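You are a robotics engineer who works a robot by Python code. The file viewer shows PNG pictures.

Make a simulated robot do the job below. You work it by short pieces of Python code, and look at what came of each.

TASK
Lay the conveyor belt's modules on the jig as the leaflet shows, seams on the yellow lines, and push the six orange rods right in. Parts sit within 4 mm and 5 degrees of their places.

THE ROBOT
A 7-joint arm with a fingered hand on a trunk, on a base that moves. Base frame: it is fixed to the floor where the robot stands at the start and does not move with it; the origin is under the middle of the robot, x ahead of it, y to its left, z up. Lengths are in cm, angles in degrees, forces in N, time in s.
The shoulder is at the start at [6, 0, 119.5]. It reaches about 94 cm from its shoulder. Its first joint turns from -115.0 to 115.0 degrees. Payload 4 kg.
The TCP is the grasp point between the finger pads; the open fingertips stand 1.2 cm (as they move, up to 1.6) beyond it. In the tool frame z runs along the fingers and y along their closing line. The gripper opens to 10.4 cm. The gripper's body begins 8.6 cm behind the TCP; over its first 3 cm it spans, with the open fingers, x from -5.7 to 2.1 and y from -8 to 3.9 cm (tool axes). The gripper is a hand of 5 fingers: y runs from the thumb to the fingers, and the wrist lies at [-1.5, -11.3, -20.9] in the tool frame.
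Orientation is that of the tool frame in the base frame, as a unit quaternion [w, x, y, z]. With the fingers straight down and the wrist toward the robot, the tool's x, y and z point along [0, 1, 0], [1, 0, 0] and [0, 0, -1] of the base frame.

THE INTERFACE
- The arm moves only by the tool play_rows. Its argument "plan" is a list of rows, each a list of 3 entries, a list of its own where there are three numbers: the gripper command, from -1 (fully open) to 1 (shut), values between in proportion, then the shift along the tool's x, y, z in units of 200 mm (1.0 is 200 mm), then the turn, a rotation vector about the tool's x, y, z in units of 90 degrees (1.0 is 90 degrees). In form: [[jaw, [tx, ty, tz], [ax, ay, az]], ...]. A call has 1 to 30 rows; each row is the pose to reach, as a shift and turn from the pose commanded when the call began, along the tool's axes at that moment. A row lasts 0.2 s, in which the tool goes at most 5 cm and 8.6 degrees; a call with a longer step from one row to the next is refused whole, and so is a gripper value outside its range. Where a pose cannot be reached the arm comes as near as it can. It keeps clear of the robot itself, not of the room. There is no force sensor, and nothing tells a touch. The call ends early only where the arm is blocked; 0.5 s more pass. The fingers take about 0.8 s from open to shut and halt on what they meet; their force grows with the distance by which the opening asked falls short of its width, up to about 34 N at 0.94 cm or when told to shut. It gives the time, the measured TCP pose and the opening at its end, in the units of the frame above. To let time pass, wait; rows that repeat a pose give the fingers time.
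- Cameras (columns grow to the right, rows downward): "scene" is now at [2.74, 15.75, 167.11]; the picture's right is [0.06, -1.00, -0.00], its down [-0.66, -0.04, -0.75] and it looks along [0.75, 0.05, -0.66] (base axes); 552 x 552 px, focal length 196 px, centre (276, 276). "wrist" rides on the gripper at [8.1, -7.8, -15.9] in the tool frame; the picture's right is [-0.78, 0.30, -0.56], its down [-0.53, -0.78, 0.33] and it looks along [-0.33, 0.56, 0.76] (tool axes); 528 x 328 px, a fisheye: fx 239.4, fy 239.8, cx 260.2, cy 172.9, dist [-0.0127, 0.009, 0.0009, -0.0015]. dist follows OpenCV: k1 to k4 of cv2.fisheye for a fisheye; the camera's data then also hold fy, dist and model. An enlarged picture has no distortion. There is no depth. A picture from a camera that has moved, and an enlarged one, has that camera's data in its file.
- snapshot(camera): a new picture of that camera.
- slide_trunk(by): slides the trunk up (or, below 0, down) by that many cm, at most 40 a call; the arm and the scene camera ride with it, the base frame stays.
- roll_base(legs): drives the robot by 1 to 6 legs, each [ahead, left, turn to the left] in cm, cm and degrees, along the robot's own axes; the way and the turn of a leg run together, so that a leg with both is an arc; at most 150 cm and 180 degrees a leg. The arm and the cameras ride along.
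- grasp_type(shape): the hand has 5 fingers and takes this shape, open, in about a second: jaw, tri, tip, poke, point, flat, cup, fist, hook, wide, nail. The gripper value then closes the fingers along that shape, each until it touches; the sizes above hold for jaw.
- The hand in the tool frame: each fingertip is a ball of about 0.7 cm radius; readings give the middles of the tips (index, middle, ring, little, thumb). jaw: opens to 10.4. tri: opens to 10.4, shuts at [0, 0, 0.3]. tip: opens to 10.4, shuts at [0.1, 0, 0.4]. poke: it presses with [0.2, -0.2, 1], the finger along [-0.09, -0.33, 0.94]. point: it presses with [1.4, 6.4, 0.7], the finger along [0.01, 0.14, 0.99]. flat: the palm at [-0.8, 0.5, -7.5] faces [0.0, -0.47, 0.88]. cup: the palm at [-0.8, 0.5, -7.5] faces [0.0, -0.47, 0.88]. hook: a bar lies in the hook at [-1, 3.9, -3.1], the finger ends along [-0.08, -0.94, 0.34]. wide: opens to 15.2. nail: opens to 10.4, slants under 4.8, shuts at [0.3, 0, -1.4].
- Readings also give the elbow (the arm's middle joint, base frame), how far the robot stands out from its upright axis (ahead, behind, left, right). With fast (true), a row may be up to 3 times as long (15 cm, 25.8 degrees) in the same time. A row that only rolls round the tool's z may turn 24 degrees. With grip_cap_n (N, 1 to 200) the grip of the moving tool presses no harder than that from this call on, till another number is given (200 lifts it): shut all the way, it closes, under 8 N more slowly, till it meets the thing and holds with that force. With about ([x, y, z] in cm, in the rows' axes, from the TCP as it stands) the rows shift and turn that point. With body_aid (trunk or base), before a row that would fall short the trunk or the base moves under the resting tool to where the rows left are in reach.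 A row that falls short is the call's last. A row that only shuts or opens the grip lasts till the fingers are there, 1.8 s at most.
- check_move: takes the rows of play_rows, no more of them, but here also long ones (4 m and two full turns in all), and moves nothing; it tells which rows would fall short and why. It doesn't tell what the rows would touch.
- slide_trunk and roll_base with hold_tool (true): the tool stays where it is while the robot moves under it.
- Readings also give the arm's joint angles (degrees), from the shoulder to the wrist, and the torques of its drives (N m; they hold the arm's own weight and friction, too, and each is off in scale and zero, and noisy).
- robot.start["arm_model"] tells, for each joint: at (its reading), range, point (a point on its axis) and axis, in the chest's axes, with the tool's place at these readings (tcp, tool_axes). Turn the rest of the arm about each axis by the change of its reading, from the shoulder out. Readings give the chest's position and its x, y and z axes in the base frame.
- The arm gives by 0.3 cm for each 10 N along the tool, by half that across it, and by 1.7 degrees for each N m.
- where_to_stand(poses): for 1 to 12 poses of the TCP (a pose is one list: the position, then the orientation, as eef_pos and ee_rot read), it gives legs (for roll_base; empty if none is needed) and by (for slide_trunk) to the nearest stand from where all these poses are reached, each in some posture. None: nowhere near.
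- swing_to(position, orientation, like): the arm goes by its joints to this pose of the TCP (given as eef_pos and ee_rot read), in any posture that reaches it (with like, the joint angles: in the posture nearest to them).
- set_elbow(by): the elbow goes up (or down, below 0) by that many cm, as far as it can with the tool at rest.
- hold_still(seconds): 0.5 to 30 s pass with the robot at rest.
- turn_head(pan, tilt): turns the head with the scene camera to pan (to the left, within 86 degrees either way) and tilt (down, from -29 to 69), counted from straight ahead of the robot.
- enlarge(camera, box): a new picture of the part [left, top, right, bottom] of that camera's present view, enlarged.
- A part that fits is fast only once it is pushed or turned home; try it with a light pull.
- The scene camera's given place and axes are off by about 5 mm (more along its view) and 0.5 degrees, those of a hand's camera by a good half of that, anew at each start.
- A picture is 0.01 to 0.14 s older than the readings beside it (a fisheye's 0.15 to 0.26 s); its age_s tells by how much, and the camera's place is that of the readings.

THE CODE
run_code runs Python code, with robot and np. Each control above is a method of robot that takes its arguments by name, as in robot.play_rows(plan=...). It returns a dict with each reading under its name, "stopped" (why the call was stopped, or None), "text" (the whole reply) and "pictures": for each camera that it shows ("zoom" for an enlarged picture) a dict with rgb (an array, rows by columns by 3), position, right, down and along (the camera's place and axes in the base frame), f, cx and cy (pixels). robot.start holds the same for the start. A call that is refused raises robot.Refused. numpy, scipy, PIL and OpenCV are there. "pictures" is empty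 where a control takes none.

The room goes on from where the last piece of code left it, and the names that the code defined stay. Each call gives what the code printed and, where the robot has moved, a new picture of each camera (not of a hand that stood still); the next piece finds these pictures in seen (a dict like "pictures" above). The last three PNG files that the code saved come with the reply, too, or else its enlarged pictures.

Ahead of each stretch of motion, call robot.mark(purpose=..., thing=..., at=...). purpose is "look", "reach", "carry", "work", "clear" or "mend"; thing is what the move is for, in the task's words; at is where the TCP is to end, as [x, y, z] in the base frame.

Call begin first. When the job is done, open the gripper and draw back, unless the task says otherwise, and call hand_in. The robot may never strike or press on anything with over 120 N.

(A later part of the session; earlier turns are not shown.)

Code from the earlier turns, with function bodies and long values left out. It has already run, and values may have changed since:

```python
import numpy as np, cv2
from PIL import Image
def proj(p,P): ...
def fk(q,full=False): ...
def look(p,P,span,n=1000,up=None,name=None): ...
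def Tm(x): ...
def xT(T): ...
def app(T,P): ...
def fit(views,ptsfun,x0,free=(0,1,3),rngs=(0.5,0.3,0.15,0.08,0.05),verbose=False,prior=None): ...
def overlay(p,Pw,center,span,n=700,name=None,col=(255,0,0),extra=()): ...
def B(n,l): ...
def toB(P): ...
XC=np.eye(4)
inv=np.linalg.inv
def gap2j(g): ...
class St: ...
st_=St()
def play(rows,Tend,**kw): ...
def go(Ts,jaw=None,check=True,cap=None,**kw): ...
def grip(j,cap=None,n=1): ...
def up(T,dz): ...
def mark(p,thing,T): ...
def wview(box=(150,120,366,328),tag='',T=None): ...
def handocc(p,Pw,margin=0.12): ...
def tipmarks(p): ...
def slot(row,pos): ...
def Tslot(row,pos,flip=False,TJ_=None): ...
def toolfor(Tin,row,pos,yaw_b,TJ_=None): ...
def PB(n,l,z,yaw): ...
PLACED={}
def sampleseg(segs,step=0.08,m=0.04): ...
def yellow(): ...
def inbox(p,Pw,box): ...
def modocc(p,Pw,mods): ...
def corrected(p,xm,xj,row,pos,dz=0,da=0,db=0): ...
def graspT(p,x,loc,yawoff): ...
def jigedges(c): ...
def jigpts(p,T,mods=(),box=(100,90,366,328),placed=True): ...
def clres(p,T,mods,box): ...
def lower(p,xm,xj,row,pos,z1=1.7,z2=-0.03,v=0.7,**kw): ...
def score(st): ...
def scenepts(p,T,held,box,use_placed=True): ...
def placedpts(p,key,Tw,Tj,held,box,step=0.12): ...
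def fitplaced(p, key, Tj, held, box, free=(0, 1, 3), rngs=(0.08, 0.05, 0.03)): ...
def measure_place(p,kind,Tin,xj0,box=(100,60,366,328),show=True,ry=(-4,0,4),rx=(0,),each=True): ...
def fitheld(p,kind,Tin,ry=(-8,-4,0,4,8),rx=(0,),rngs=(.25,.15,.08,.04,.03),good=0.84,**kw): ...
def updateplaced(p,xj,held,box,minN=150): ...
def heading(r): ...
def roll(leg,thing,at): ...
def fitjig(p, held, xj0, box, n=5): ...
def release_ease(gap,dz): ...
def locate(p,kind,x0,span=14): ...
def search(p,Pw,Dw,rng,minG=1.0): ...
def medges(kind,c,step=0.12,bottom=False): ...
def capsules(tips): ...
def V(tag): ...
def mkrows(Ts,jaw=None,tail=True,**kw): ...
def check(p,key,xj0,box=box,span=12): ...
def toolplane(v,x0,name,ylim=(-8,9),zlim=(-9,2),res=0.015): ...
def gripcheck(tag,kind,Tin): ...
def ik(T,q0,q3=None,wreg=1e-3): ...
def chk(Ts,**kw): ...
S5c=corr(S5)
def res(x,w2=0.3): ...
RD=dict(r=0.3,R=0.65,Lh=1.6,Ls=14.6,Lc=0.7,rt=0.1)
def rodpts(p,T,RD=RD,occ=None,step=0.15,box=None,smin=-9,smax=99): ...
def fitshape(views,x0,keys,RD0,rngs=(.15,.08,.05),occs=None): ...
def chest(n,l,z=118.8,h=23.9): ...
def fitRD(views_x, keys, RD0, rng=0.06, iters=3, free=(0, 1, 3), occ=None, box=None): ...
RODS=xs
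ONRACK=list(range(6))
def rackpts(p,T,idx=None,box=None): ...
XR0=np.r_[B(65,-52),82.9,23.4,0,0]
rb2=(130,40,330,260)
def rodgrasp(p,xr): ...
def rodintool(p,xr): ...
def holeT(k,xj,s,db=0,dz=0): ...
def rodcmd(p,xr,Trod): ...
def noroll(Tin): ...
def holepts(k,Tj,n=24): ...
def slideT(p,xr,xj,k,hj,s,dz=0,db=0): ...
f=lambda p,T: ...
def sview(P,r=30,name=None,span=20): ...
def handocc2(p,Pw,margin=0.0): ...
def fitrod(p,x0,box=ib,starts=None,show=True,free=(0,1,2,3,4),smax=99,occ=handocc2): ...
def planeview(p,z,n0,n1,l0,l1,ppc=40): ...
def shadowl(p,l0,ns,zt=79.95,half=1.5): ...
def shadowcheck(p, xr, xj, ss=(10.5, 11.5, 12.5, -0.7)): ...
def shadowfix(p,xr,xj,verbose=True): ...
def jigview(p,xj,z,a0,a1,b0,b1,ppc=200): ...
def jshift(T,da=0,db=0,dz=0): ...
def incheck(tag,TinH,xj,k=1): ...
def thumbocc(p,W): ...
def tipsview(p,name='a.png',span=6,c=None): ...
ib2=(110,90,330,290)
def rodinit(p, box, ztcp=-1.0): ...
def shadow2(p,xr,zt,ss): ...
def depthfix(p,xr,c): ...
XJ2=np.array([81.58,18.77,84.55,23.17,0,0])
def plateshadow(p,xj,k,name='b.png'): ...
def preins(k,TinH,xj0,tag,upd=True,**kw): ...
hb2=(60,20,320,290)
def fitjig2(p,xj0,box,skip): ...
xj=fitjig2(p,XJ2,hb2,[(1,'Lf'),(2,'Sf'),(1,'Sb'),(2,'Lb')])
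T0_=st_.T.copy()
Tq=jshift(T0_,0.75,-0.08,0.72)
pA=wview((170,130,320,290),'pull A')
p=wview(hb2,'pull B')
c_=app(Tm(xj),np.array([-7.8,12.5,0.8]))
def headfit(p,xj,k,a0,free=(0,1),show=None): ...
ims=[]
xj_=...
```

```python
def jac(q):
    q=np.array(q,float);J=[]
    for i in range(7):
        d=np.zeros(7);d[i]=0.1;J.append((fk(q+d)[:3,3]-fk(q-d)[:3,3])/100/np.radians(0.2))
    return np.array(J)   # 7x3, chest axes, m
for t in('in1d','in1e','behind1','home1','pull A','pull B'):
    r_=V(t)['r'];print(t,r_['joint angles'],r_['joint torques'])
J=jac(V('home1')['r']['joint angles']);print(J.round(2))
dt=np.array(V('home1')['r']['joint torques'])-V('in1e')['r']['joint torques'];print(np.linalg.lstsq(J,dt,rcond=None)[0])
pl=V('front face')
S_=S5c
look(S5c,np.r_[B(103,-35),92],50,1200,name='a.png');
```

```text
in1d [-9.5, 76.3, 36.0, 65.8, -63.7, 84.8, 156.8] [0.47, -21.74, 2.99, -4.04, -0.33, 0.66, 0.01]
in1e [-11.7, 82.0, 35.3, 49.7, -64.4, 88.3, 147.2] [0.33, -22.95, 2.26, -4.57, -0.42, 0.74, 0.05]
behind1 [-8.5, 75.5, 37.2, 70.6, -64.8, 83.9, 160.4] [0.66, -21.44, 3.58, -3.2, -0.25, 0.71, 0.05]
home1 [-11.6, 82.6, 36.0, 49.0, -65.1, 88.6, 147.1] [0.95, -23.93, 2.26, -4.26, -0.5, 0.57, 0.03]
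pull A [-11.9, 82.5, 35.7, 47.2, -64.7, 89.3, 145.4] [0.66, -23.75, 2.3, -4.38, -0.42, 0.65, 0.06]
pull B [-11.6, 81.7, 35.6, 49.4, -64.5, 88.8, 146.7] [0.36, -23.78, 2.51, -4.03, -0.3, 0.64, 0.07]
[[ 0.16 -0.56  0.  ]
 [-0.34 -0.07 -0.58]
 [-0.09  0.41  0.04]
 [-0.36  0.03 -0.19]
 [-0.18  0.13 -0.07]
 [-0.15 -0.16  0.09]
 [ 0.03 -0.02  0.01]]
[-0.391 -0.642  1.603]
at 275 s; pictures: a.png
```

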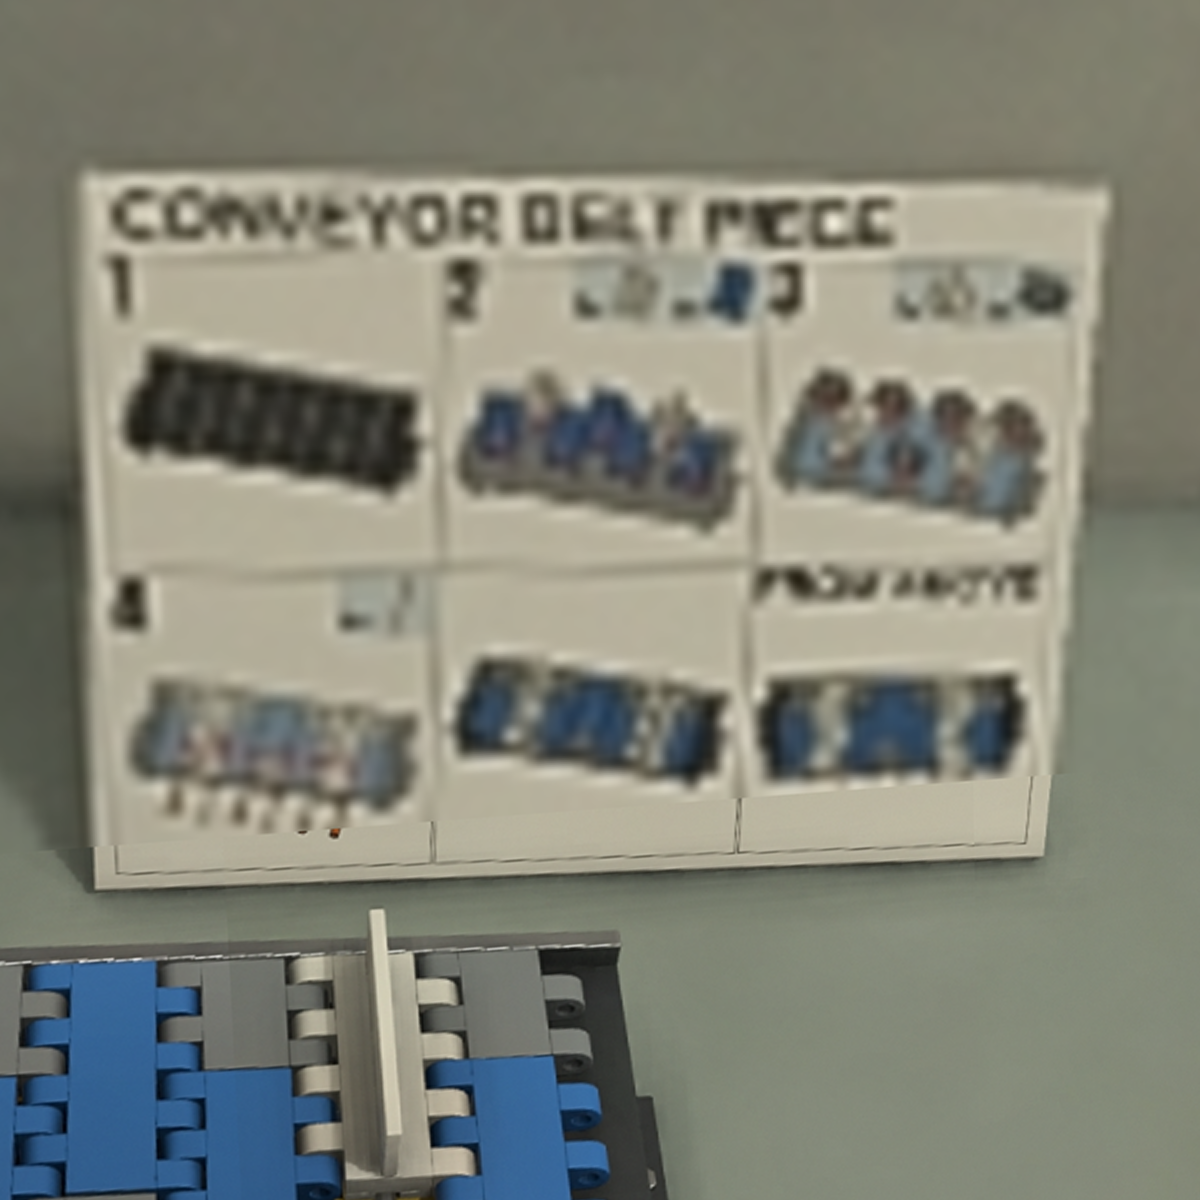

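```python
xj=xj_;m=app(inv(Tm(xj))@p['Tt'],p['tips'][[0,4]]).mean(0);print(m)
T0_=st_.T.copy();Tbk=jshift(T0_,-10.15-m[0],12.53-m[1],0.9-m[2]);Te=jshift(T0_,-8.95-m[0],12.53-m[1],0.9-m[2])
mark('work','orange rod',Te)
grip(gap2j(1.6),n=1)
go([jshift(T0_,-10.05-m[0]),Tbk],v=0.7,blend=0.2,tail=False)
grip(1,cap=10,n=1);t0=np.array(st_.r['joint torques'])
go(Te,v=0.35);t1=np.array(st_.r['joint torques']);print(t0,t1,np.linalg.lstsq(jac(st_.r['joint angles']),t1-t0,rcond=None)[0])
def homecheck(k,tag,skip=None):
    p=wview(hb2,tag);print(p['tips'][[0,4]].tolist())
    near=[key for key in PLACED if key[0] in(k,k+1)]
    xj=fitjig2(p,XJ2,hb2,near)
    for key in near:
        x_,s_=fitplaced(p,key,Tm(xj),[],hb2,free=(0,1,3),rngs=(.2,.12,.08,.05,.03))
        if x_ is None: continue
        print('  ',key,(x_[:4]-np.r_[slot(*key),0]).round(2),s_)
        if score(s_)>0.8 and int(s_[0].split('/')[0])>100: PLACED[key]=(PLACED[key][0],Tm(x_))
    print('tips in jig',app(inv(Tm(xj))@p['Tt'],p['tips'][[0,4]]).round(2).tolist())
    hc=app(inv(Tm(xj)),holepts(k,Tm(xj))[1]);T_=holeT(k,xj,RD['Ls']+hc[0]+7.5,hc[1]-(17.5-5*k))
    overlay(p,app(T_,rodpts(p,T_,RD,smax=0.01)[0]),T_[:3,3],8,900,'a.png')
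    return p,xj
p,xj=homecheck(1,'home1b')
```

```text
[-9.082 12.567  1.395]
rows 1 t 276.6 stopped None read-cmd [-0.14 -0.04 -0.01  0.08 -0.09  0.33] gap 1.61 q [-11.6, 81.7, 35.6, 49.4, -64.5, 88.9, 146.7]
tips [[0.35, 1.59, -1.25], [-0.8, -0.34, -4.68], [-2.42, -0.66, -5.62], [-3.59, -0.8, -6.15], [0.31, -1.6, -1.48]]
rows 3 t 277.7 stopped None read-cmd [-0.23 -0.09 -0.01  0.08 -0.09  0.33] gap 1.61 q [-11.1, 80.9, 35.4, 52.7, -64.3, 87.6, 148.8]
rows 1 t 279.6 stopped None read-cmd [-0.23 -0.09 -0.01  0.08 -0.09  0.33] gap 0.0 q [-11.1, 80.9, 35.4, 52.7, -64.3, 87.6, 148.8]
tips [[0.51, 0.27, -1.41], [-0.81, -0.36, -4.85], [-2.53, -0.71, -5.63], [-3.68, -0.82, -6.37], [0.21, -0.7, -1.53]]
rows 6 t 281.4 stopped None read-cmd [-0.47 -0.2  -0.03  0.06  0.03  0.1 ] gap 0.0 q [-11.9, 82.3, 34.9, 48.8, -64.1, 88.5, 146.5]
[  0.41 -23.18   2.63  -4.01  -0.41   0.63  -0.02] [  1.32 -26.31   2.21  -6.78  -1.53  -0.65   0.21] [7.445 0.62  0.874]
[[0.68, 0.37, -1.43], [0.18, -0.63, -1.66]]
jig [81.543 18.68  84.468 23.149 -0.132  0.146] ['754/820 in, mad 0.50px']
   (1, 'Lf') [0.04 0.02 0.   0.14] ['318/572 in, mad 0.78px']
   (2, 'Sf') [ 0.1   0.01  0.   -0.56] ['194/253 in, mad 0.57px']
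   (1, 'Sb') [0.14 0.03 0.   0.17] ['137/159 in, mad 0.46px']
   (2, 'Lb') [ 0.1   0.03  0.   -0.38] ['332/460 in, mad 0.75px']
tips in jig [[-8.99, 11.99, 0.89], [-9.36, 13.04, 1.13]]
at 281 s; pictures: scene, wrist, a.png
```

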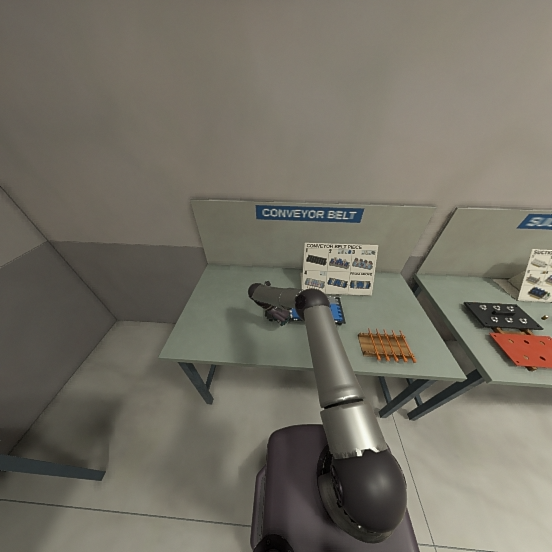

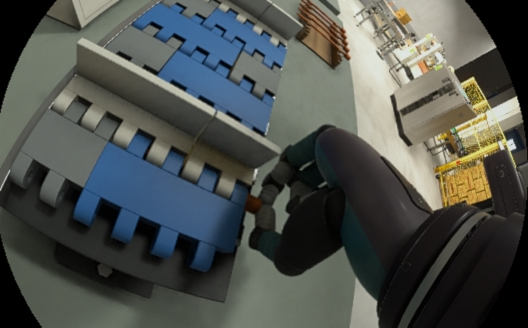

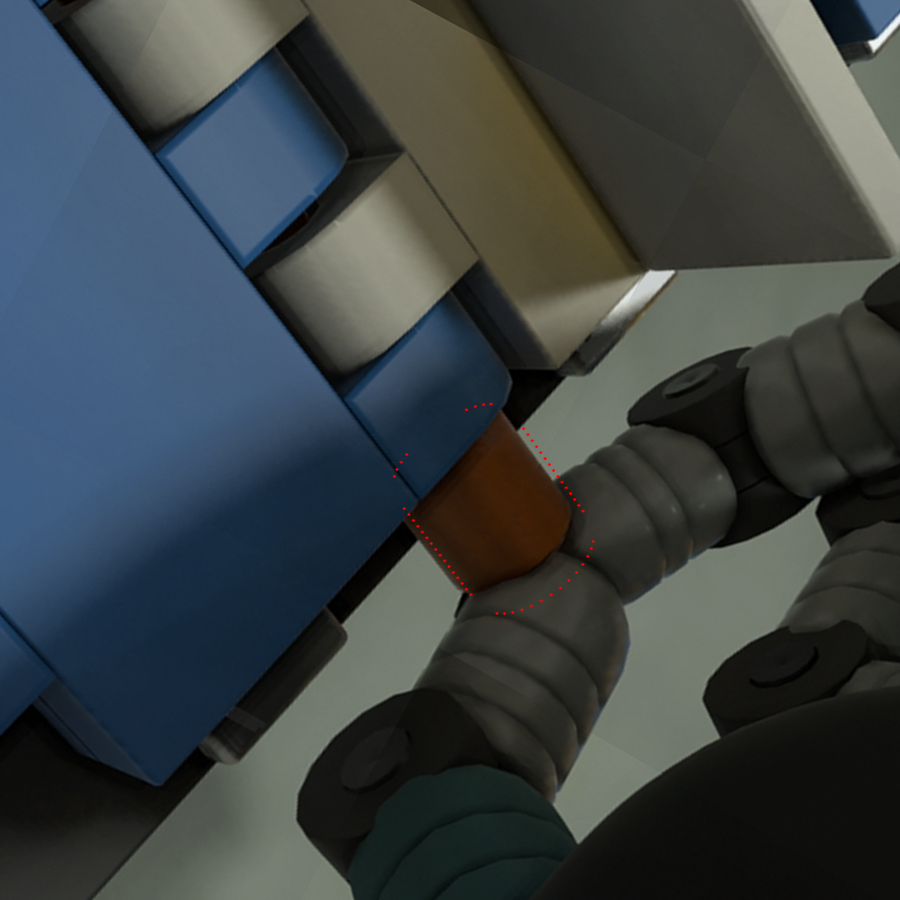

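```python
go(jshift(st_.T,0.35),v=0.2);t1=np.array(st_.r['joint torques']);print(t1,np.linalg.lstsq(jac(st_.r['joint angles']),t1-t0,rcond=None)[0],st_.r['fingertips'])
pP=wview((170,130,320,290),'press')
Tq=jshift(Te,0.35,0.0,0.5)
go(jshift(Te,-0.75),v=0.6,tail=False)
grip(gap2j(1.9),n=1)
go([jshift(Te,-0.6,0,0.5),Tq],v=0.6,blend=0.2,tail=False)
grip(1,cap=2,n=1)
pA=wview((170,130,320,290),'pull A2')
go(jshift(Tq,-0.5),v=0.25)
p,xj=homecheck(1,'pull B2')
c_=app(Tm(xj),np.array([-7.8,12.5,0.8]))
Image.fromarray(np.hstack([look(q_,c_,5,500)['rgb'] for q_ in(pP,pA,p)])).save('b.png')
```

```text
rows 3 t 282.2 stopped None read-cmd [-0.57 -0.15 -0.08 -0.07  0.12  0.1 ] gap 0.0 q [-12.0, 82.6, 34.8, 48.1, -64.0, 88.6, 146.1]
[  0.93 -26.51   2.01  -8.28  -2.03  -1.38   0.19] [11.855  1.949 -1.239] [[0.54, 0.23, -1.41], [-0.79, -0.18, -5.92], [-2.48, -0.43, -6.51], [-3.64, -0.59, -7.01], [0.18, -0.63, -1.66]]
rows 2 t 283.2 stopped None read-cmd [-0.14 -0.13 -0.08  0.08 -0.09  0.1 ] gap 0.0 q [-10.9, 82.1, 36.7, 51.0, -65.8, 88.3, 148.2]
rows 1 t 284.3 stopped None read-cmd [-0.18 -0.14 -0.06  0.19 -0.07  0.21] gap 1.9 q [-10.9, 82.1, 36.7, 51.0, -65.8, 88.4, 148.2]
tips [[0.29, 1.64, -1.41], [-0.79, -0.4, -4.8], [-2.5, -0.71, -5.46], [-3.75, -0.83, -6.28], [0.28, -1.75, -1.48]]
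rows 3 t 286.3 stopped None read-cmd [-0.17 -0.19  0.02  0.19 -0.07  0.21] gap 1.9 q [-11.4, 82.6, 36.4, 47.8, -65.5, 89.3, 145.9]
rows 1 t 287.6 stopped None read-cmd [-0.18 -0.16  0.01  0.19 -0.07  0.21] gap 0.6 q [-11.5, 82.7, 36.4, 47.7, -65.5, 89.3, 145.9]
tips [[0.43, 0.79, -1.34], [-0.8, -0.27, -5.05], [-2.55, -0.68, -5.71], [-3.62, -0.79, -6.37], [0.3, -1.39, -1.49]]
rows 4 t 288.7 stopped None read-cmd [-0.28  0.02  0.02  0.19 -0.07  0.21] gap 0.59 q [-11.2, 82.0, 36.3, 49.4, -65.3, 88.9, 146.8]
[[0.46, 0.95, -1.29], [0.3, -1.39, -1.49]]
jig [81.386 18.855 84.433 23.178 -0.172  0.233] ['817/897 in, mad 0.51px']
   (1, 'Lf') [0.11 0.03 0.   0.47] ['390/554 in, mad 0.72px']
   (2, 'Sf') [ 0.1  -0.02  0.   -0.23] ['211/271 in, mad 0.53px']
   (1, 'Sb') [0.13 0.05 0.   0.2 ] ['139/164 in, mad 0.71px']
   (2, 'Lb') [ 0.1   0.04  0.   -0.28] ['388/495 in, mad 0.67px']
tips in jig [[-9.21, 11.29, 1.3], [-9.09, 13.63, 1.51]]
at 289 s; pictures: scene, wrist, a.png, b.png
```

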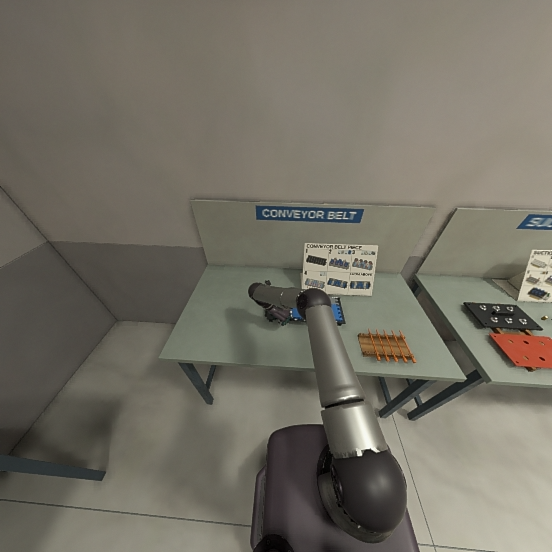

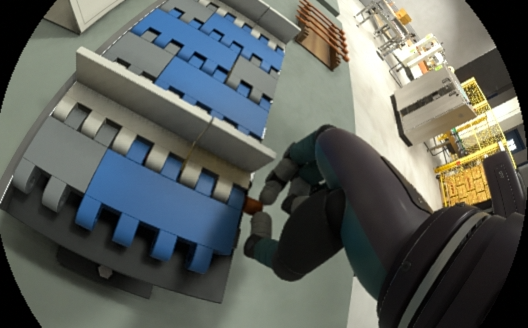

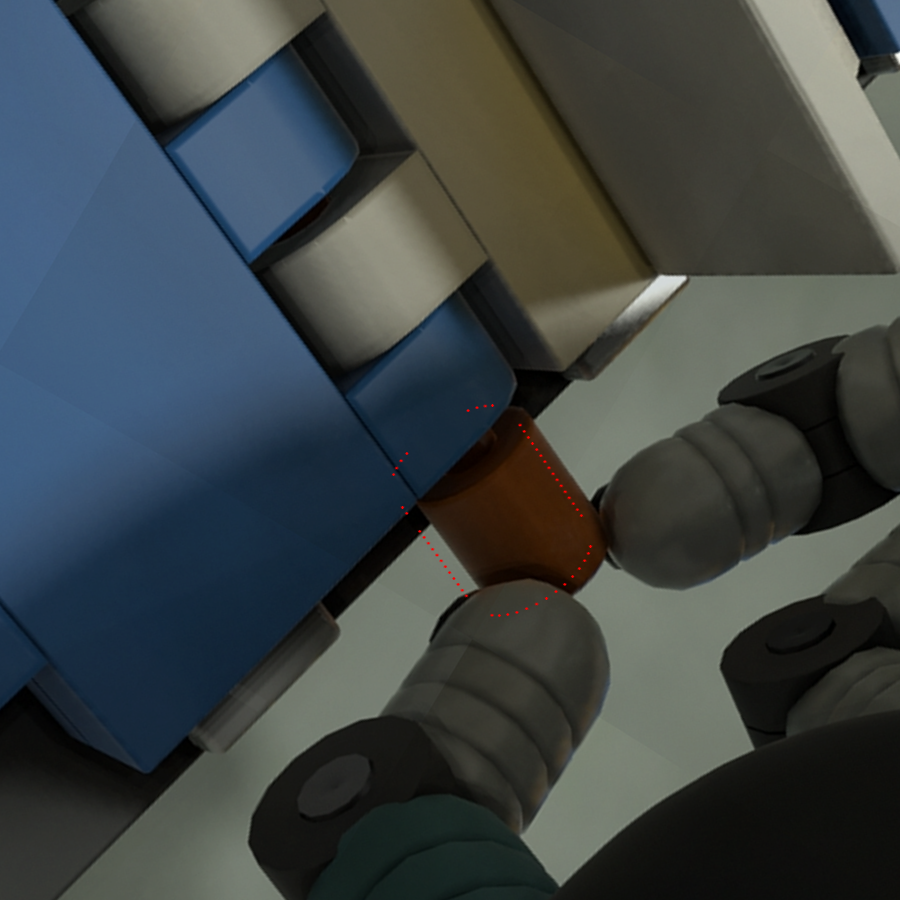

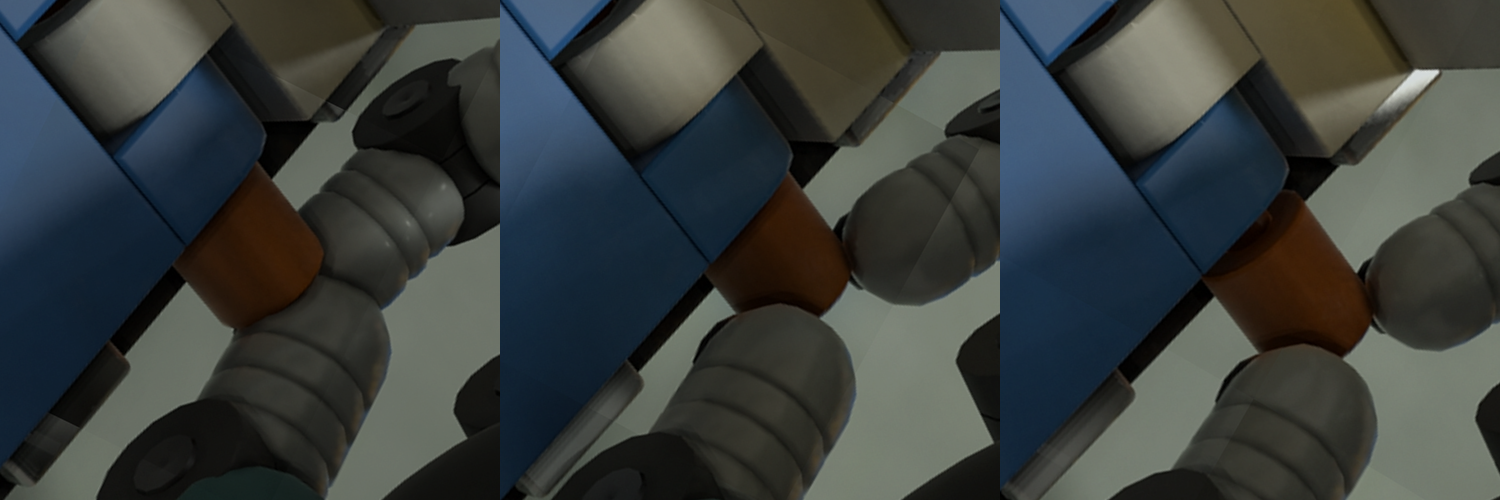

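```python
Te2=jshift(Tq,0.2,0.05,-0.15)
mark('work','orange rod',Te2)
go(Te2,v=0.3,tail=False)
mark('clear','orange rod',jshift(Te2,-2,0,1))
grip(gap2j(1.9),n=1)
go(jshift(Te2,-2.5,0,1.0),v=1.2)
p,xj=homecheck(1,'left1')
```

```text
rows 3 t 289.7 stopped None read-cmd [-0.3  -0.09  0.05 -0.03 -0.1   0.33] gap 0.65 q [-11.8, 83.0, 36.1, 46.9, -65.2, 89.4, 145.5]
rows 1 t 290.8 stopped None read-cmd [-0.15  0.05 -0.    0.08 -0.09  0.21] gap 1.89 q [-11.8, 83.1, 36.1, 46.8, -65.3, 89.3, 145.4]
tips [[0.26, 1.72, -1.31], [-0.89, -0.43, -4.78], [-2.5, -0.73, -5.57], [-3.59, -0.82, -6.28], [0.18, -1.78, -1.41]]
rows 5 t 292.1 stopped None read-cmd [-0.11 -0.13  0.04  0.19 -0.07  0.21] gap 1.9 q [-10.3, 78.9, 36.1, 55.7, -64.3, 87.9, 150.0]
[[0.26, 1.72, -1.31], [0.18, -1.78, -1.41]]
jig [81.483 18.745 84.567 23.182 -0.072  0.28 ] ['836/927 in, mad 0.51px']
   (1, 'Lf') [0.12 0.03 0.   0.5 ] ['382/544 in, mad 0.76px']
   (2, 'Sf') [ 0.11 -0.02  0.   -0.3 ] ['221/278 in, mad 0.79px']
   (1, 'Sb') [0.12 0.05 0.   0.33] ['87/105 in, mad 0.32px']
   (2, 'Lb') [ 0.09  0.03  0.   -0.38] ['364/437 in, mad 0.63px']
tips in jig [[-11.3, 10.64, 2.02], [-10.96, 14.13, 2.13]]
at 292 s; pictures: scene, wrist, a.png
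```

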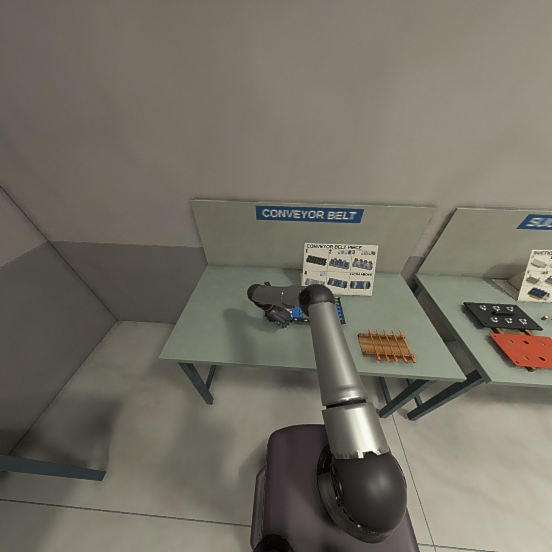

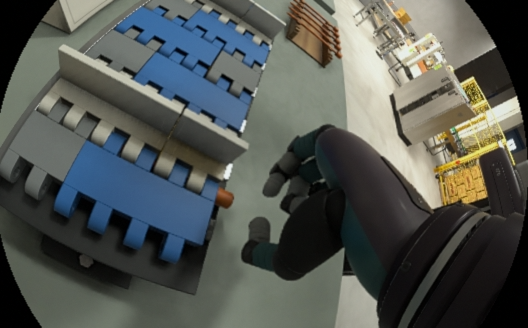

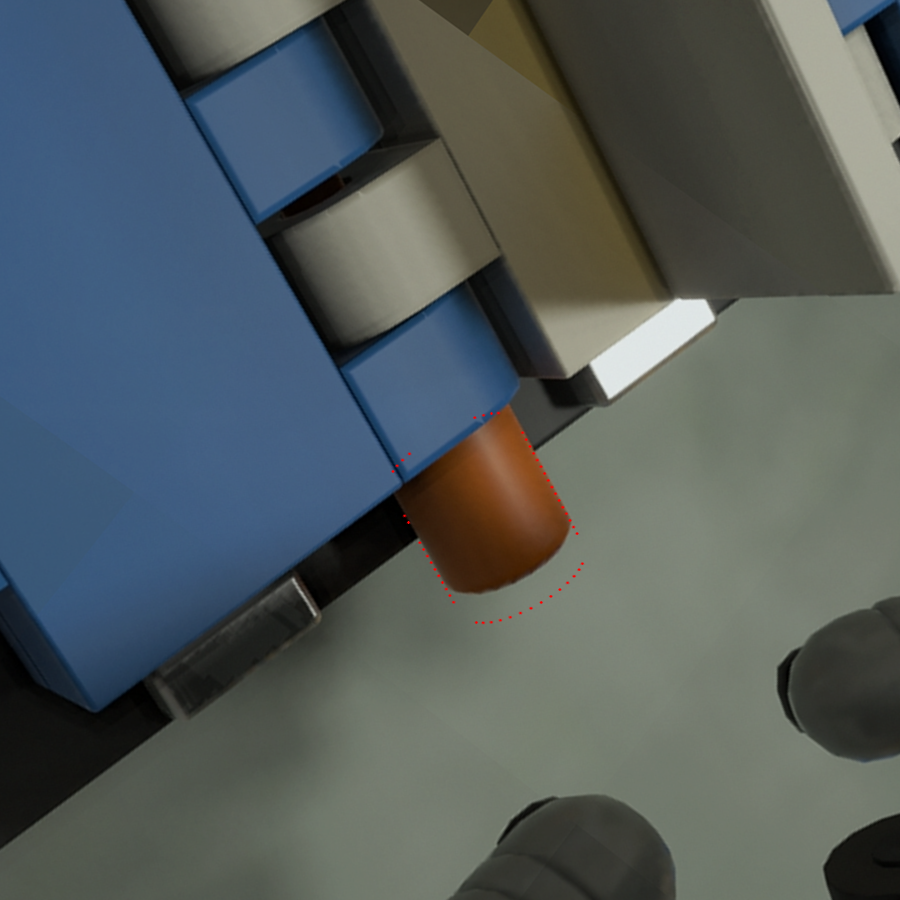

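```python
def refit(p,key,xj,box):
    kind,T=PLACED[key];best=None
    for da in(-.15,0,.15):
        PLACED[key]=(kind,Tm([da,0,0,0])@T);x_,s_=fitplaced(p,key,Tm(xj),[],box,free=(0,1,3),rngs=(.1,.06,.04,.03))
        if x_ is not None and(best is None or score(s_)>best[0]): best=(score(s_),x_,s_)
    PLACED[key]=(kind,T)
    if best is None: return
    print('  ',key,(best[1][:4]-np.r_[slot(*key),0]).round(2),best[2])
    if best[0]>0.78 and int(best[2][0].split('/')[0])>80: PLACED[key]=(kind,Tm(best[1]))
for key in[(1,'Lf'),(2,'Sf'),(1,'Sb'),(2,'Lb')]: refit(p,key,xj,hb2)
pa=V('hover rod1 all');xka=np.r_[B(64.908,-52.03),82.88,23.13,0,0]
xka,st=fit([pa],lambda p,T:rackpts(p,T,idx=range(6),box=rb2),xka,free=range(6),rngs=(.08,.05));print(st)
Image.fromarray(np.vstack([jigview(pa,xka,-0.3,3,6.5,-12,12,55),jigview(pa,xka,0.1,3,6.5,-12,12,55),jigview(pa,xka,-0.3,-6.5,-3,-12,12,55),jigview(pa,xka,0.1,-6.5,-3,-12,12,55)])).save('a.png')
Image.fromarray(jigview(pa,xka,0.1,3.5,6,4,12,160)).save('b.png')
print(app(inv(Tm(xka)),pa['position']),[app(inv(Tm(XR0)),x[:3]).round(2) for x in RODS])
```

```text
(1, 'Lf') [0.2  0.03 0.   0.56] ['453/542 in, mad 0.79px']
   (2, 'Sf') [ 0.11 -0.02  0.   -0.26] ['268/337 in, mad 0.79px']
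   (1, 'Sb') [0.12 0.06 0.   0.36] ['84/98 in, mad 0.29px']
   (2, 'Lb') [ 0.09  0.03  0.   -0.29] ['398/438 in, mad 0.71px']
['1007/1038 in, mad 0.17px']
[ 6.067 17.42  18.549] [array([-6.89,  9.43,  0.  ]), array([-6.89,  5.65,  0.  ]), array([-6.89,  1.88,  0.  ]), array([-6.89, -1.75,  0.  ]), array([-6.89, -5.66,  0.  ]), array([-6.88, -9.43,  0.  ])]
at 292 s; pictures: a.png, b.png
```

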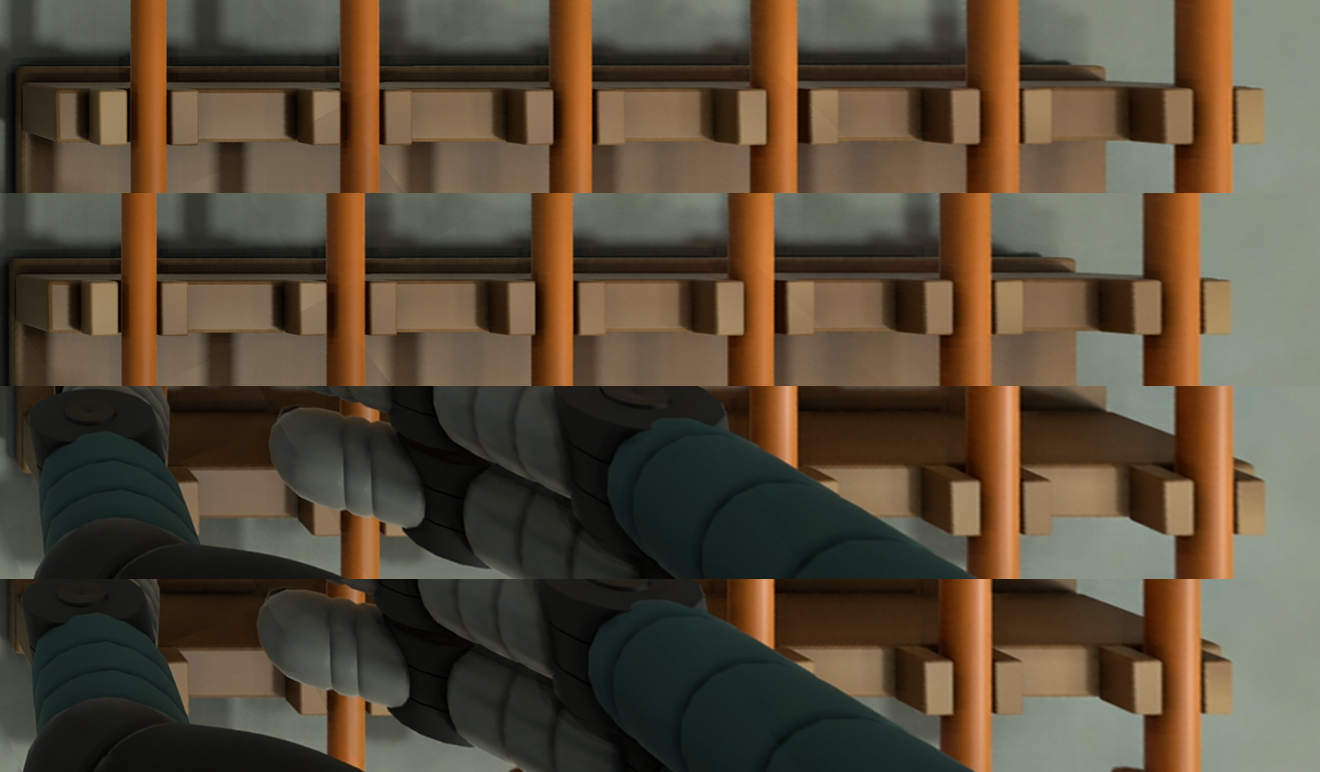

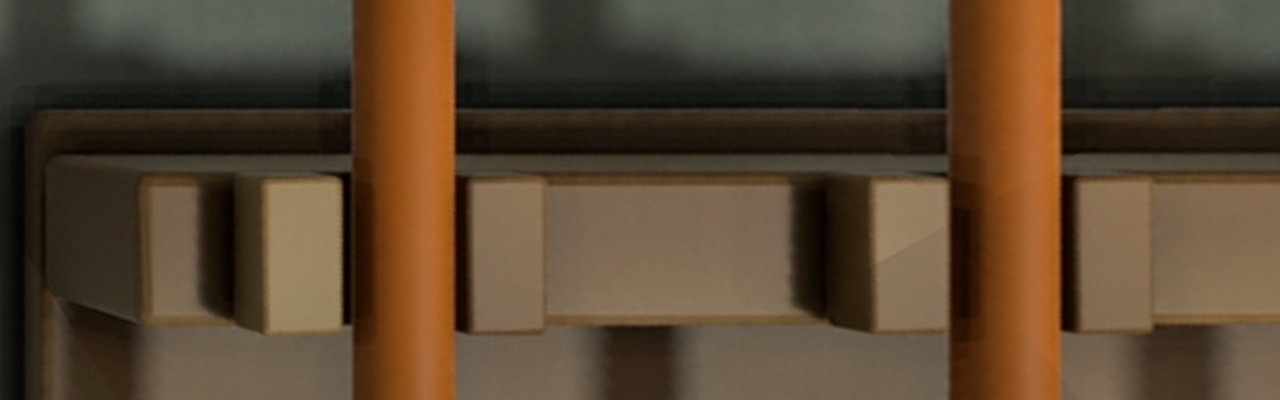

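```python
segs=[]
for i in range(6):
    c=9.47-3.786*i
    for a0,a1 in((3.93,4.91),(-5.45,-4.47)):
        for b0,b1 in((c+.39,c+.88),(c-.88,c-.39)):
            segs+=[((a0,b0,.1),(a0,b1,.1)),((a0,b0,.1),(a1,b0,.1)),((a0,b1,.1),(a1,b1,.1))]+([((a1,b0,.1),(a1,b1,.1))] if a0>0 else [])
CP,CD=sampleseg(segs,0.1,0.08)
def rackpts2(p,T,box=rb2,idx=None):
    P,D=rackpts(p,T,idx,box) if len(ONRACK if idx is None else idx) else (np.zeros((0,3)),np.zeros((0,3)))
    ok=app(inv(p['Tt']),app(T,P))[:,0]>1.5;P,D=P[ok],D[ok]
    W=app(T,CP);uv=proj(p,W)/6;ok=(uv[:,0]>box[0]+2)&(uv[:,0]<box[2]-2)&(uv[:,1]>box[1]+2)&(uv[:,1]<box[3]-2)&(CP[:,0]>0)
    c=app(inv(T),p['position']);d=(c-CP)[:,1:];d/=np.linalg.norm(d,axis=1)[:,None]
    for i in (ONRACK if idx is None else idx):
        o=np.array([app(inv(Tm(XR0)),RODS[i][:3])[1],0])-CP[:,1:];ok&=abs(o[:,0]*d[:,1]-o[:,1]*d[:,0])>0.38
    return np.vstack([P,CP[ok]]),np.vstack([D,CD[ok]])
for tag in('hover rod1 all','at rod1'):
    q_=V(tag)
    x1,st=fit([q_],lambda p,T:rackpts2(p,T,idx=range(6)),xka,free=range(6),rngs=(.3,.15,.08,.05));print(toB(x1[:3]),x1[3:],st)
    x2,st=fit([q_],lambda p,T:rackpts2(p,T,idx=[]),x1,free=(0,1,2,3),rngs=(.08,.05));print(toB(x2[:3]),x2[3:],st)
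TinN=np.eye(4);d_=np.array([np.cos(np.radians(-7)),np.sin(np.radians(-7)),0]);TinN[:3,0]=d_;TinN[:3,3]=np.array([0.3,-0.12,-1.15])-4.8*d_;TinN=noroll(TinN)
XK=np.r_[B(64.86,-51.97),82.78,23.15,0,0]
def rodon(i,xk): return Tm(xk)@inv(Tm(XR0))@Tm(RODS[i])
Tg=rodon(1,XK)@inv(TinN);print(toB(Tg[:3,3]),xT(Tg))
chk([jshift(st_.T,-3,-6,0.5),up(Tg,3.2),Tg],v=4,blend=1.5)
```

```text
[ 64.911 -52.004  82.907] [23.171 -0.156  0.182] ['910/963 in, mad 0.20px']
[ 64.9   -52.006  82.935] [23.294 -0.156  0.182] ['288/312 in, mad 0.44px']
[ 64.846 -51.903  82.755] [23.202 -0.249  0.217] ['880/944 in, mad 0.23px']
[ 64.852 -51.888  82.794] [23.146 -0.249  0.217] ['279/312 in, mad 0.50px']
[ 62.485 -46.387  81.63 ] [ 75.768 -17.756  81.63   16.203   0.    180.   ]
17 every row is in reach
at 292 s; pictures: scene, wrist
```

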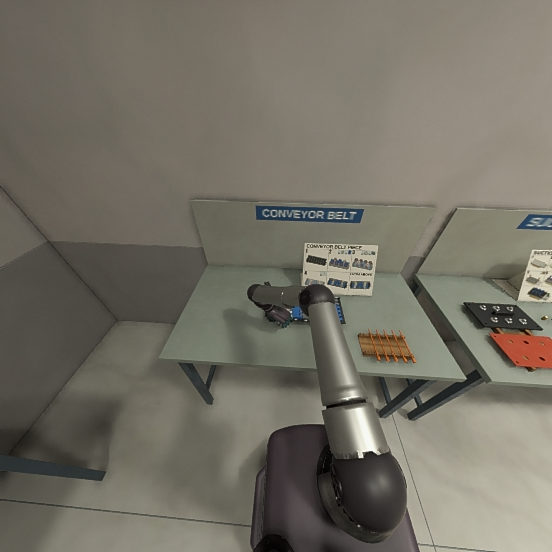

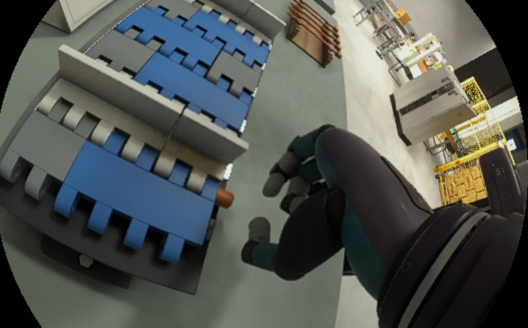

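```python
XK=np.r_[B(64.86,-51.9),82.83,23.15,0,0]
rb3=(110,40,330,260)
def toRod(i,via=None):
    Tg=rodon(i,XK)@inv(TinN);mark('reach','orange rod',Tg)
    go(([] if via is None else via)+[up(Tg,3.0),Tg],jaw=gap2j(1.6),v=4,blend=1.2,vend=0.6)
    p=wview(rb3,'at rod%d'%(i+1));print(p['tips'][[0,4]].tolist())
    x1,st=fit([p],lambda p,T:rackpts2(p,T,rb3),XK,free=(0,1,2,3),rngs=(.3,.15,.08))
    x1,st=fit([p],lambda p,T:rackpts2(p,T,rb3),x1,free=range(6),rngs=(.08,.05));print(toB(x1[:3]),x1[3:],st)
    xr=xT(rodon(i,x1));xr,st=fit([p],lambda p,T:rodpts(p,T,dict(RD,r=.294),occ=handocc2,box=rb3),xr,free=(0,1,3),rngs=(.1,.05));print(rodintool(p,xr),st)
    Tin=noroll(inv(p['Tt'])@Tm(xr));e=app(Tin,np.array([4.8,0,0]))-app(TinN,np.array([4.8,0,0]));print('off',e.round(2))
    overlay(p,app(Tm(x1),rackpts2(p,Tm(x1),rb3)[0]),app(p['Tt'],np.array([4,2,-1.])),18,1100,'a.png')
    return p,xr,e
p,xr,e=toRod(1,[jshift(st_.T,-3,-6,0.3)])
```

```text
rows 17 t 295.8 stopped None read-cmd [ 0.17 -0.03  0.29 -0.18 -0.37  0.48] gap 1.7 q [34.7, 67.5, 21.2, 86.8, -84.8, 53.8, 139.6]
[[0.26, 1.51, -1.4], [0.21, -1.58, -1.56]]
[ 64.885 -51.935  82.914] [23.059 -0.141  0.222] ['849/919 in, mad 0.39px']
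neck x -4.52 | at TCP y -0.09 z -1.11 | yaw -6.46 pitch(+tip down) 0.13 | tip [10.08 -1.23 -1.08] ['130/130 in, mad 0.15px']
off [-0.05  0.    0.04]
at 296 s; pictures: scene, wrist, a.png
```

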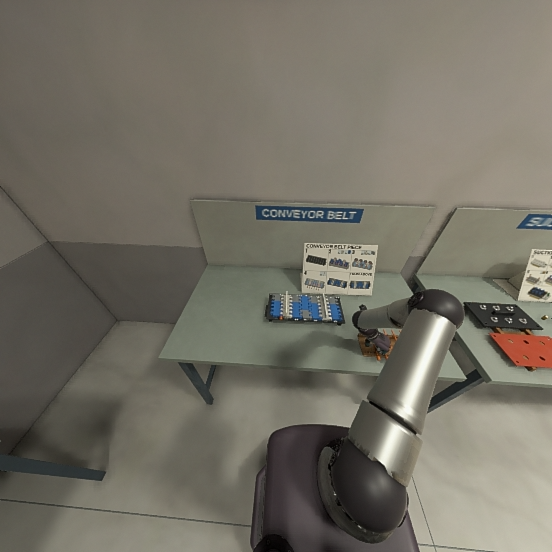

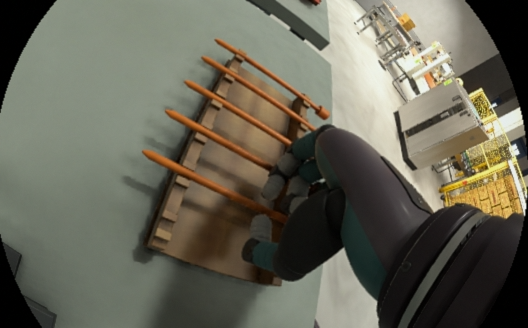

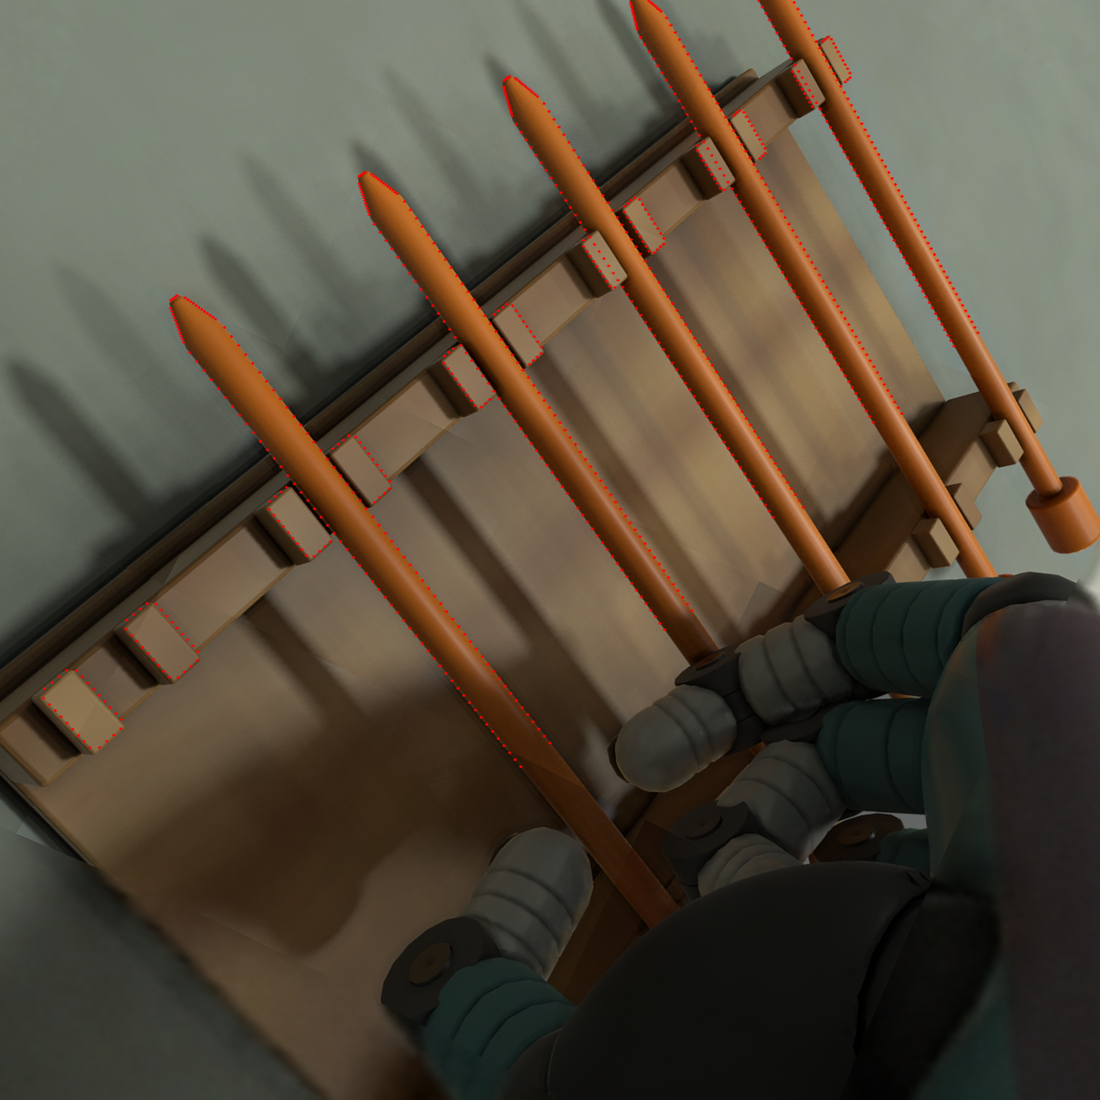

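```python
grip(1,cap=5,n=1);ONRACK.remove(1)
def preT(k,TinH,s=-0.4): return holeT(k,XJ2,s,dz=0.12)@inv(TinH)
mark('carry','orange rod',preT(2,TinN))
go(up(st_.T,1.6),v=0.8)
p=wview(ib2,'lift2');print(p['tips'][[0,4]].tolist())
xr=fitrod(p,xT(p['Tt']@TinN),ib2)
```

```text
rows 1 t 298.2 stopped None read-cmd [ 0.15 -0.16 -0.14  0.26 -0.19  0.59] gap 0.08 q [35.0, 67.8, 21.3, 86.8, -84.8, 53.6, 139.6]
tips [[0.34, 0.47, -1.4], [-0.92, -0.31, -5.63], [-2.49, -0.61, -6.33], [-3.55, -0.57, -6.88], [0.28, -1.1, -1.5]]
rows 5 t 299.4 stopped None read-cmd [-0.03 -0.04 -0.12  0.26 -0.19  0.59] gap 0.03 q [35.1, 65.6, 21.7, 88.0, -83.5, 54.1, 138.5]
[[0.34, 0.47, -1.4], [0.21, -1.11, -1.48]]
rod neck x -4.41 | at TCP y -0.22 z -1.32 | yaw -8.72 pitch(+tip down) -0.84 | tip [10.11 -1.77 -1.47] ['244/244 in, mad 0.10px']
at 299 s; pictures: scene, wrist, a.png
```

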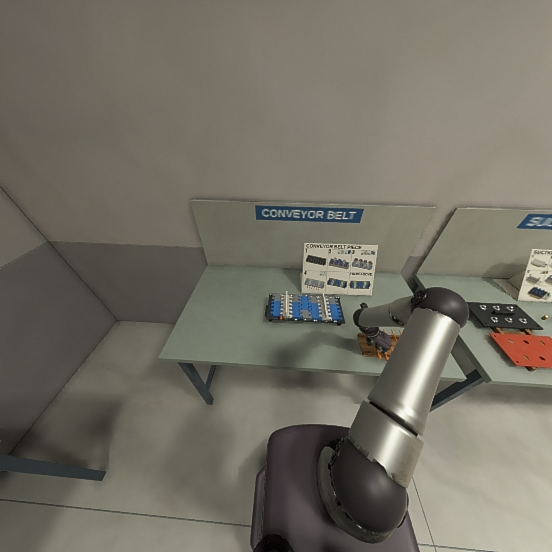

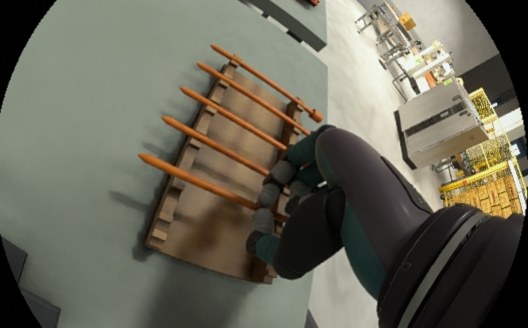

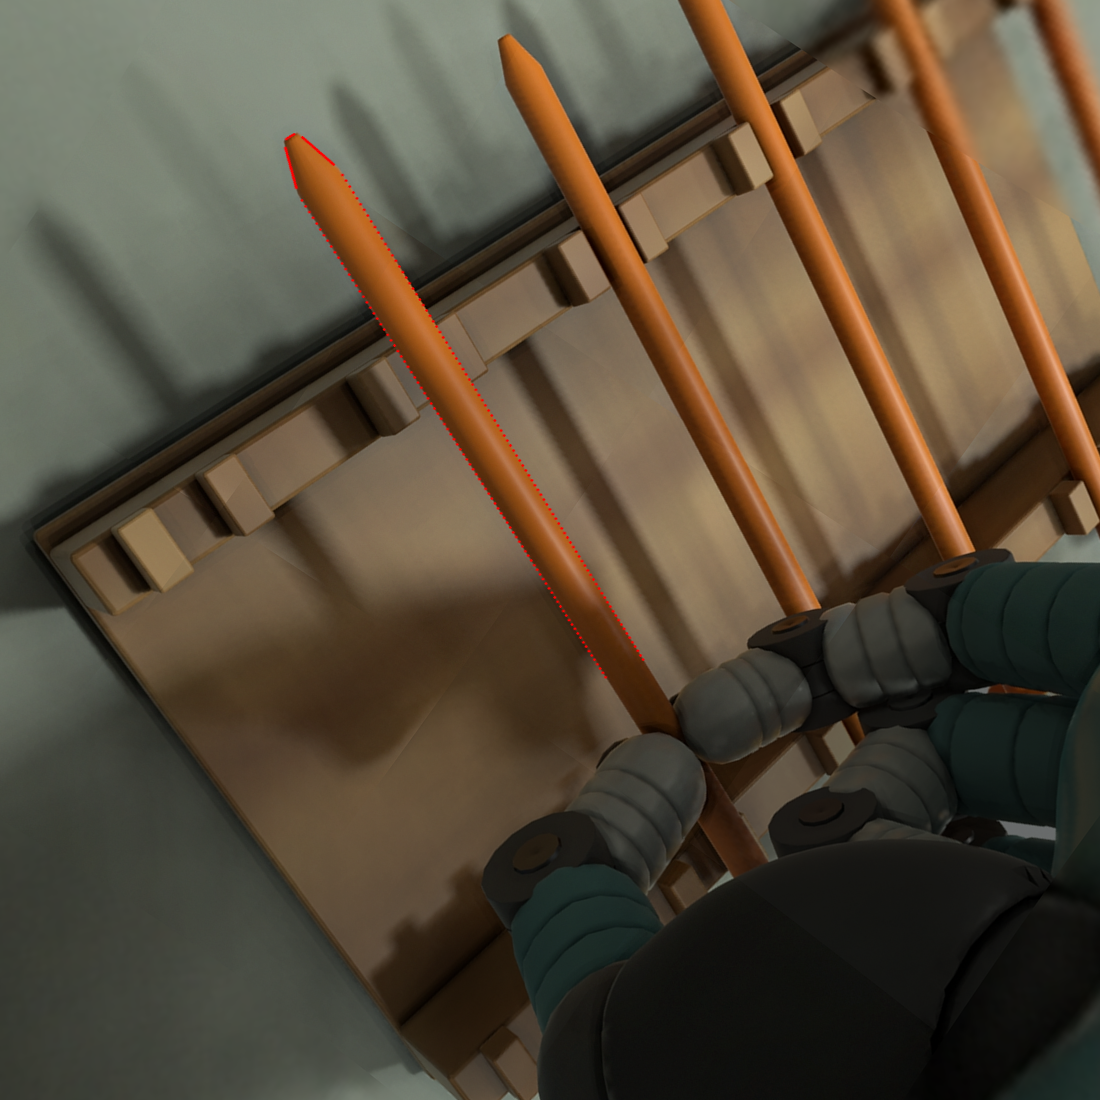

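```python
TinH=noroll(inv(p['Tt'])@Tm(depthfix(p,xr,[0,-0.18])))
def carry(k,TinH,first=None):
    Tp=preT(k,TinH,-0.35);Ta=preT(k,TinH,-2.0);mark('carry','orange rod',Tp)
    go((first or [])+[jshift(Ta,0,-2.5,0.1),jshift(Ta,0.4),Tp],v=3.6,blend=0.8,vend=0.3)
def tipbyshadow(p,xj,k,xr):
    b0=17.5-5*k;ppc=250;im=jigview(p,xj,0,-8.22,-7.55,b0-1.3,b0+1.5,ppc).astype(float)
    R_=inv(Tm(xj))@Tm(xr);tip=app(R_,np.array([RD['Ls'],0,0]));c=app(inv(Tm(xj)),p['position'])
    bi=tip[1]-tip[2]*(c[1]-tip[1])/(c[2]-tip[2]);vs=(c[1]-bi)/c[2];sl=0.56+0.0042*(b0-12.5)
    g=cv2.GaussianBlur(im[...,1:].mean(2),(0,0),2);bg=np.percentile(g,65);org=cv2.dilate((im[...,0]>1.25*im[...,1]).astype(np.uint8),np.ones((7,7),np.uint8))>0
    bs=[]
    for row in range(g.shape[0]):
        if -7.55-row/ppc>tip[0]+0.08: continue
        m=(g[row]<0.68*bg)&~org[row];xs=np.nonzero(m)[0]
        if 25<len(xs)<200 and xs[-1]-xs[0]<len(xs)+4 and not org[row,min(xs[-1]+2,g.shape[1]-1)]: bs.append(b0+1.5-xs.mean()/ppc)
    if len(bs)<8: print('no plate shadow',len(bs));return None
    bsh=np.median(bs);h=(bsh-bi)/(sl+vs);print('plate shadow rows',len(bs),'sd %.3f'%np.std(bs),'tip b %.2f z %.2f (fit z %.2f)'%(bsh-sl*h,h,tip[2]));return h-tip[2]
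carry(2,TinH)
p,xr,xj,hj=preins(2,TinH,XJ2,'pre2');dh=tipbyshadow(p,xj,2,xr)
```

```text
rows 16 t 303.2 stopped None read-cmd [-0.25 -0.04 -0.06  0.13 -0.1   0.25] gap 0.02 q [-2.6, 72.2, 36.1, 77.8, -65.4, 81.2, 160.8]
[[0.31, 0.45, -1.28], [0.31, -0.98, -1.45]]
rod neck x -4.42 | at TCP y -0.19 z -1.14 | yaw -5.21 pitch(+tip down) -0.56 | tip [10.21 -1.12 -1.24] ['244/244 in, mad 0.08px']
jig [81.537 18.713 84.593 23.194 -0.274  0.179] ['920/1154 in, mad 0.71px']
   (3, 'Lf') [-0.03  0.04  0.    0.01] ['414/462 in, mad 0.63px']
   (3, 'Sb') [-0.05  0.03  0.    0.12] ['71/71 in, mad 0.22px']
   (2, 'Sf') [ 0.09 -0.02  0.   -0.11] ['322/432 in, mad 0.80px']
   (2, 'Lb') [ 0.1   0.03  0.   -0.31] ['180/205 in, mad 0.53px']
hole [-7.35  7.49  0.8 ] tip-hole [-0.57 -0.45  0.03] rod yaw,pitch [-3.28  0.4 ]
table shadow [[0.6, -0.92, 43.36], [1.2, 0.02, 16.54], [1.8, -0.34, 15.07], [9.5, 0.1, 71.57], [10.5, 0.07, 67.14], [11.5, 0.07, 65.44], [12.5, 0.05, 66.92]]
camera in jig [-8.73 14.13 15.54] view slope 0.450 light slope 0.539
plate shadow rows 94 sd 0.011 tip b 6.99 z 0.74 (fit z 0.83)
at 303 s; pictures: scene, wrist, a.png, b.png
```

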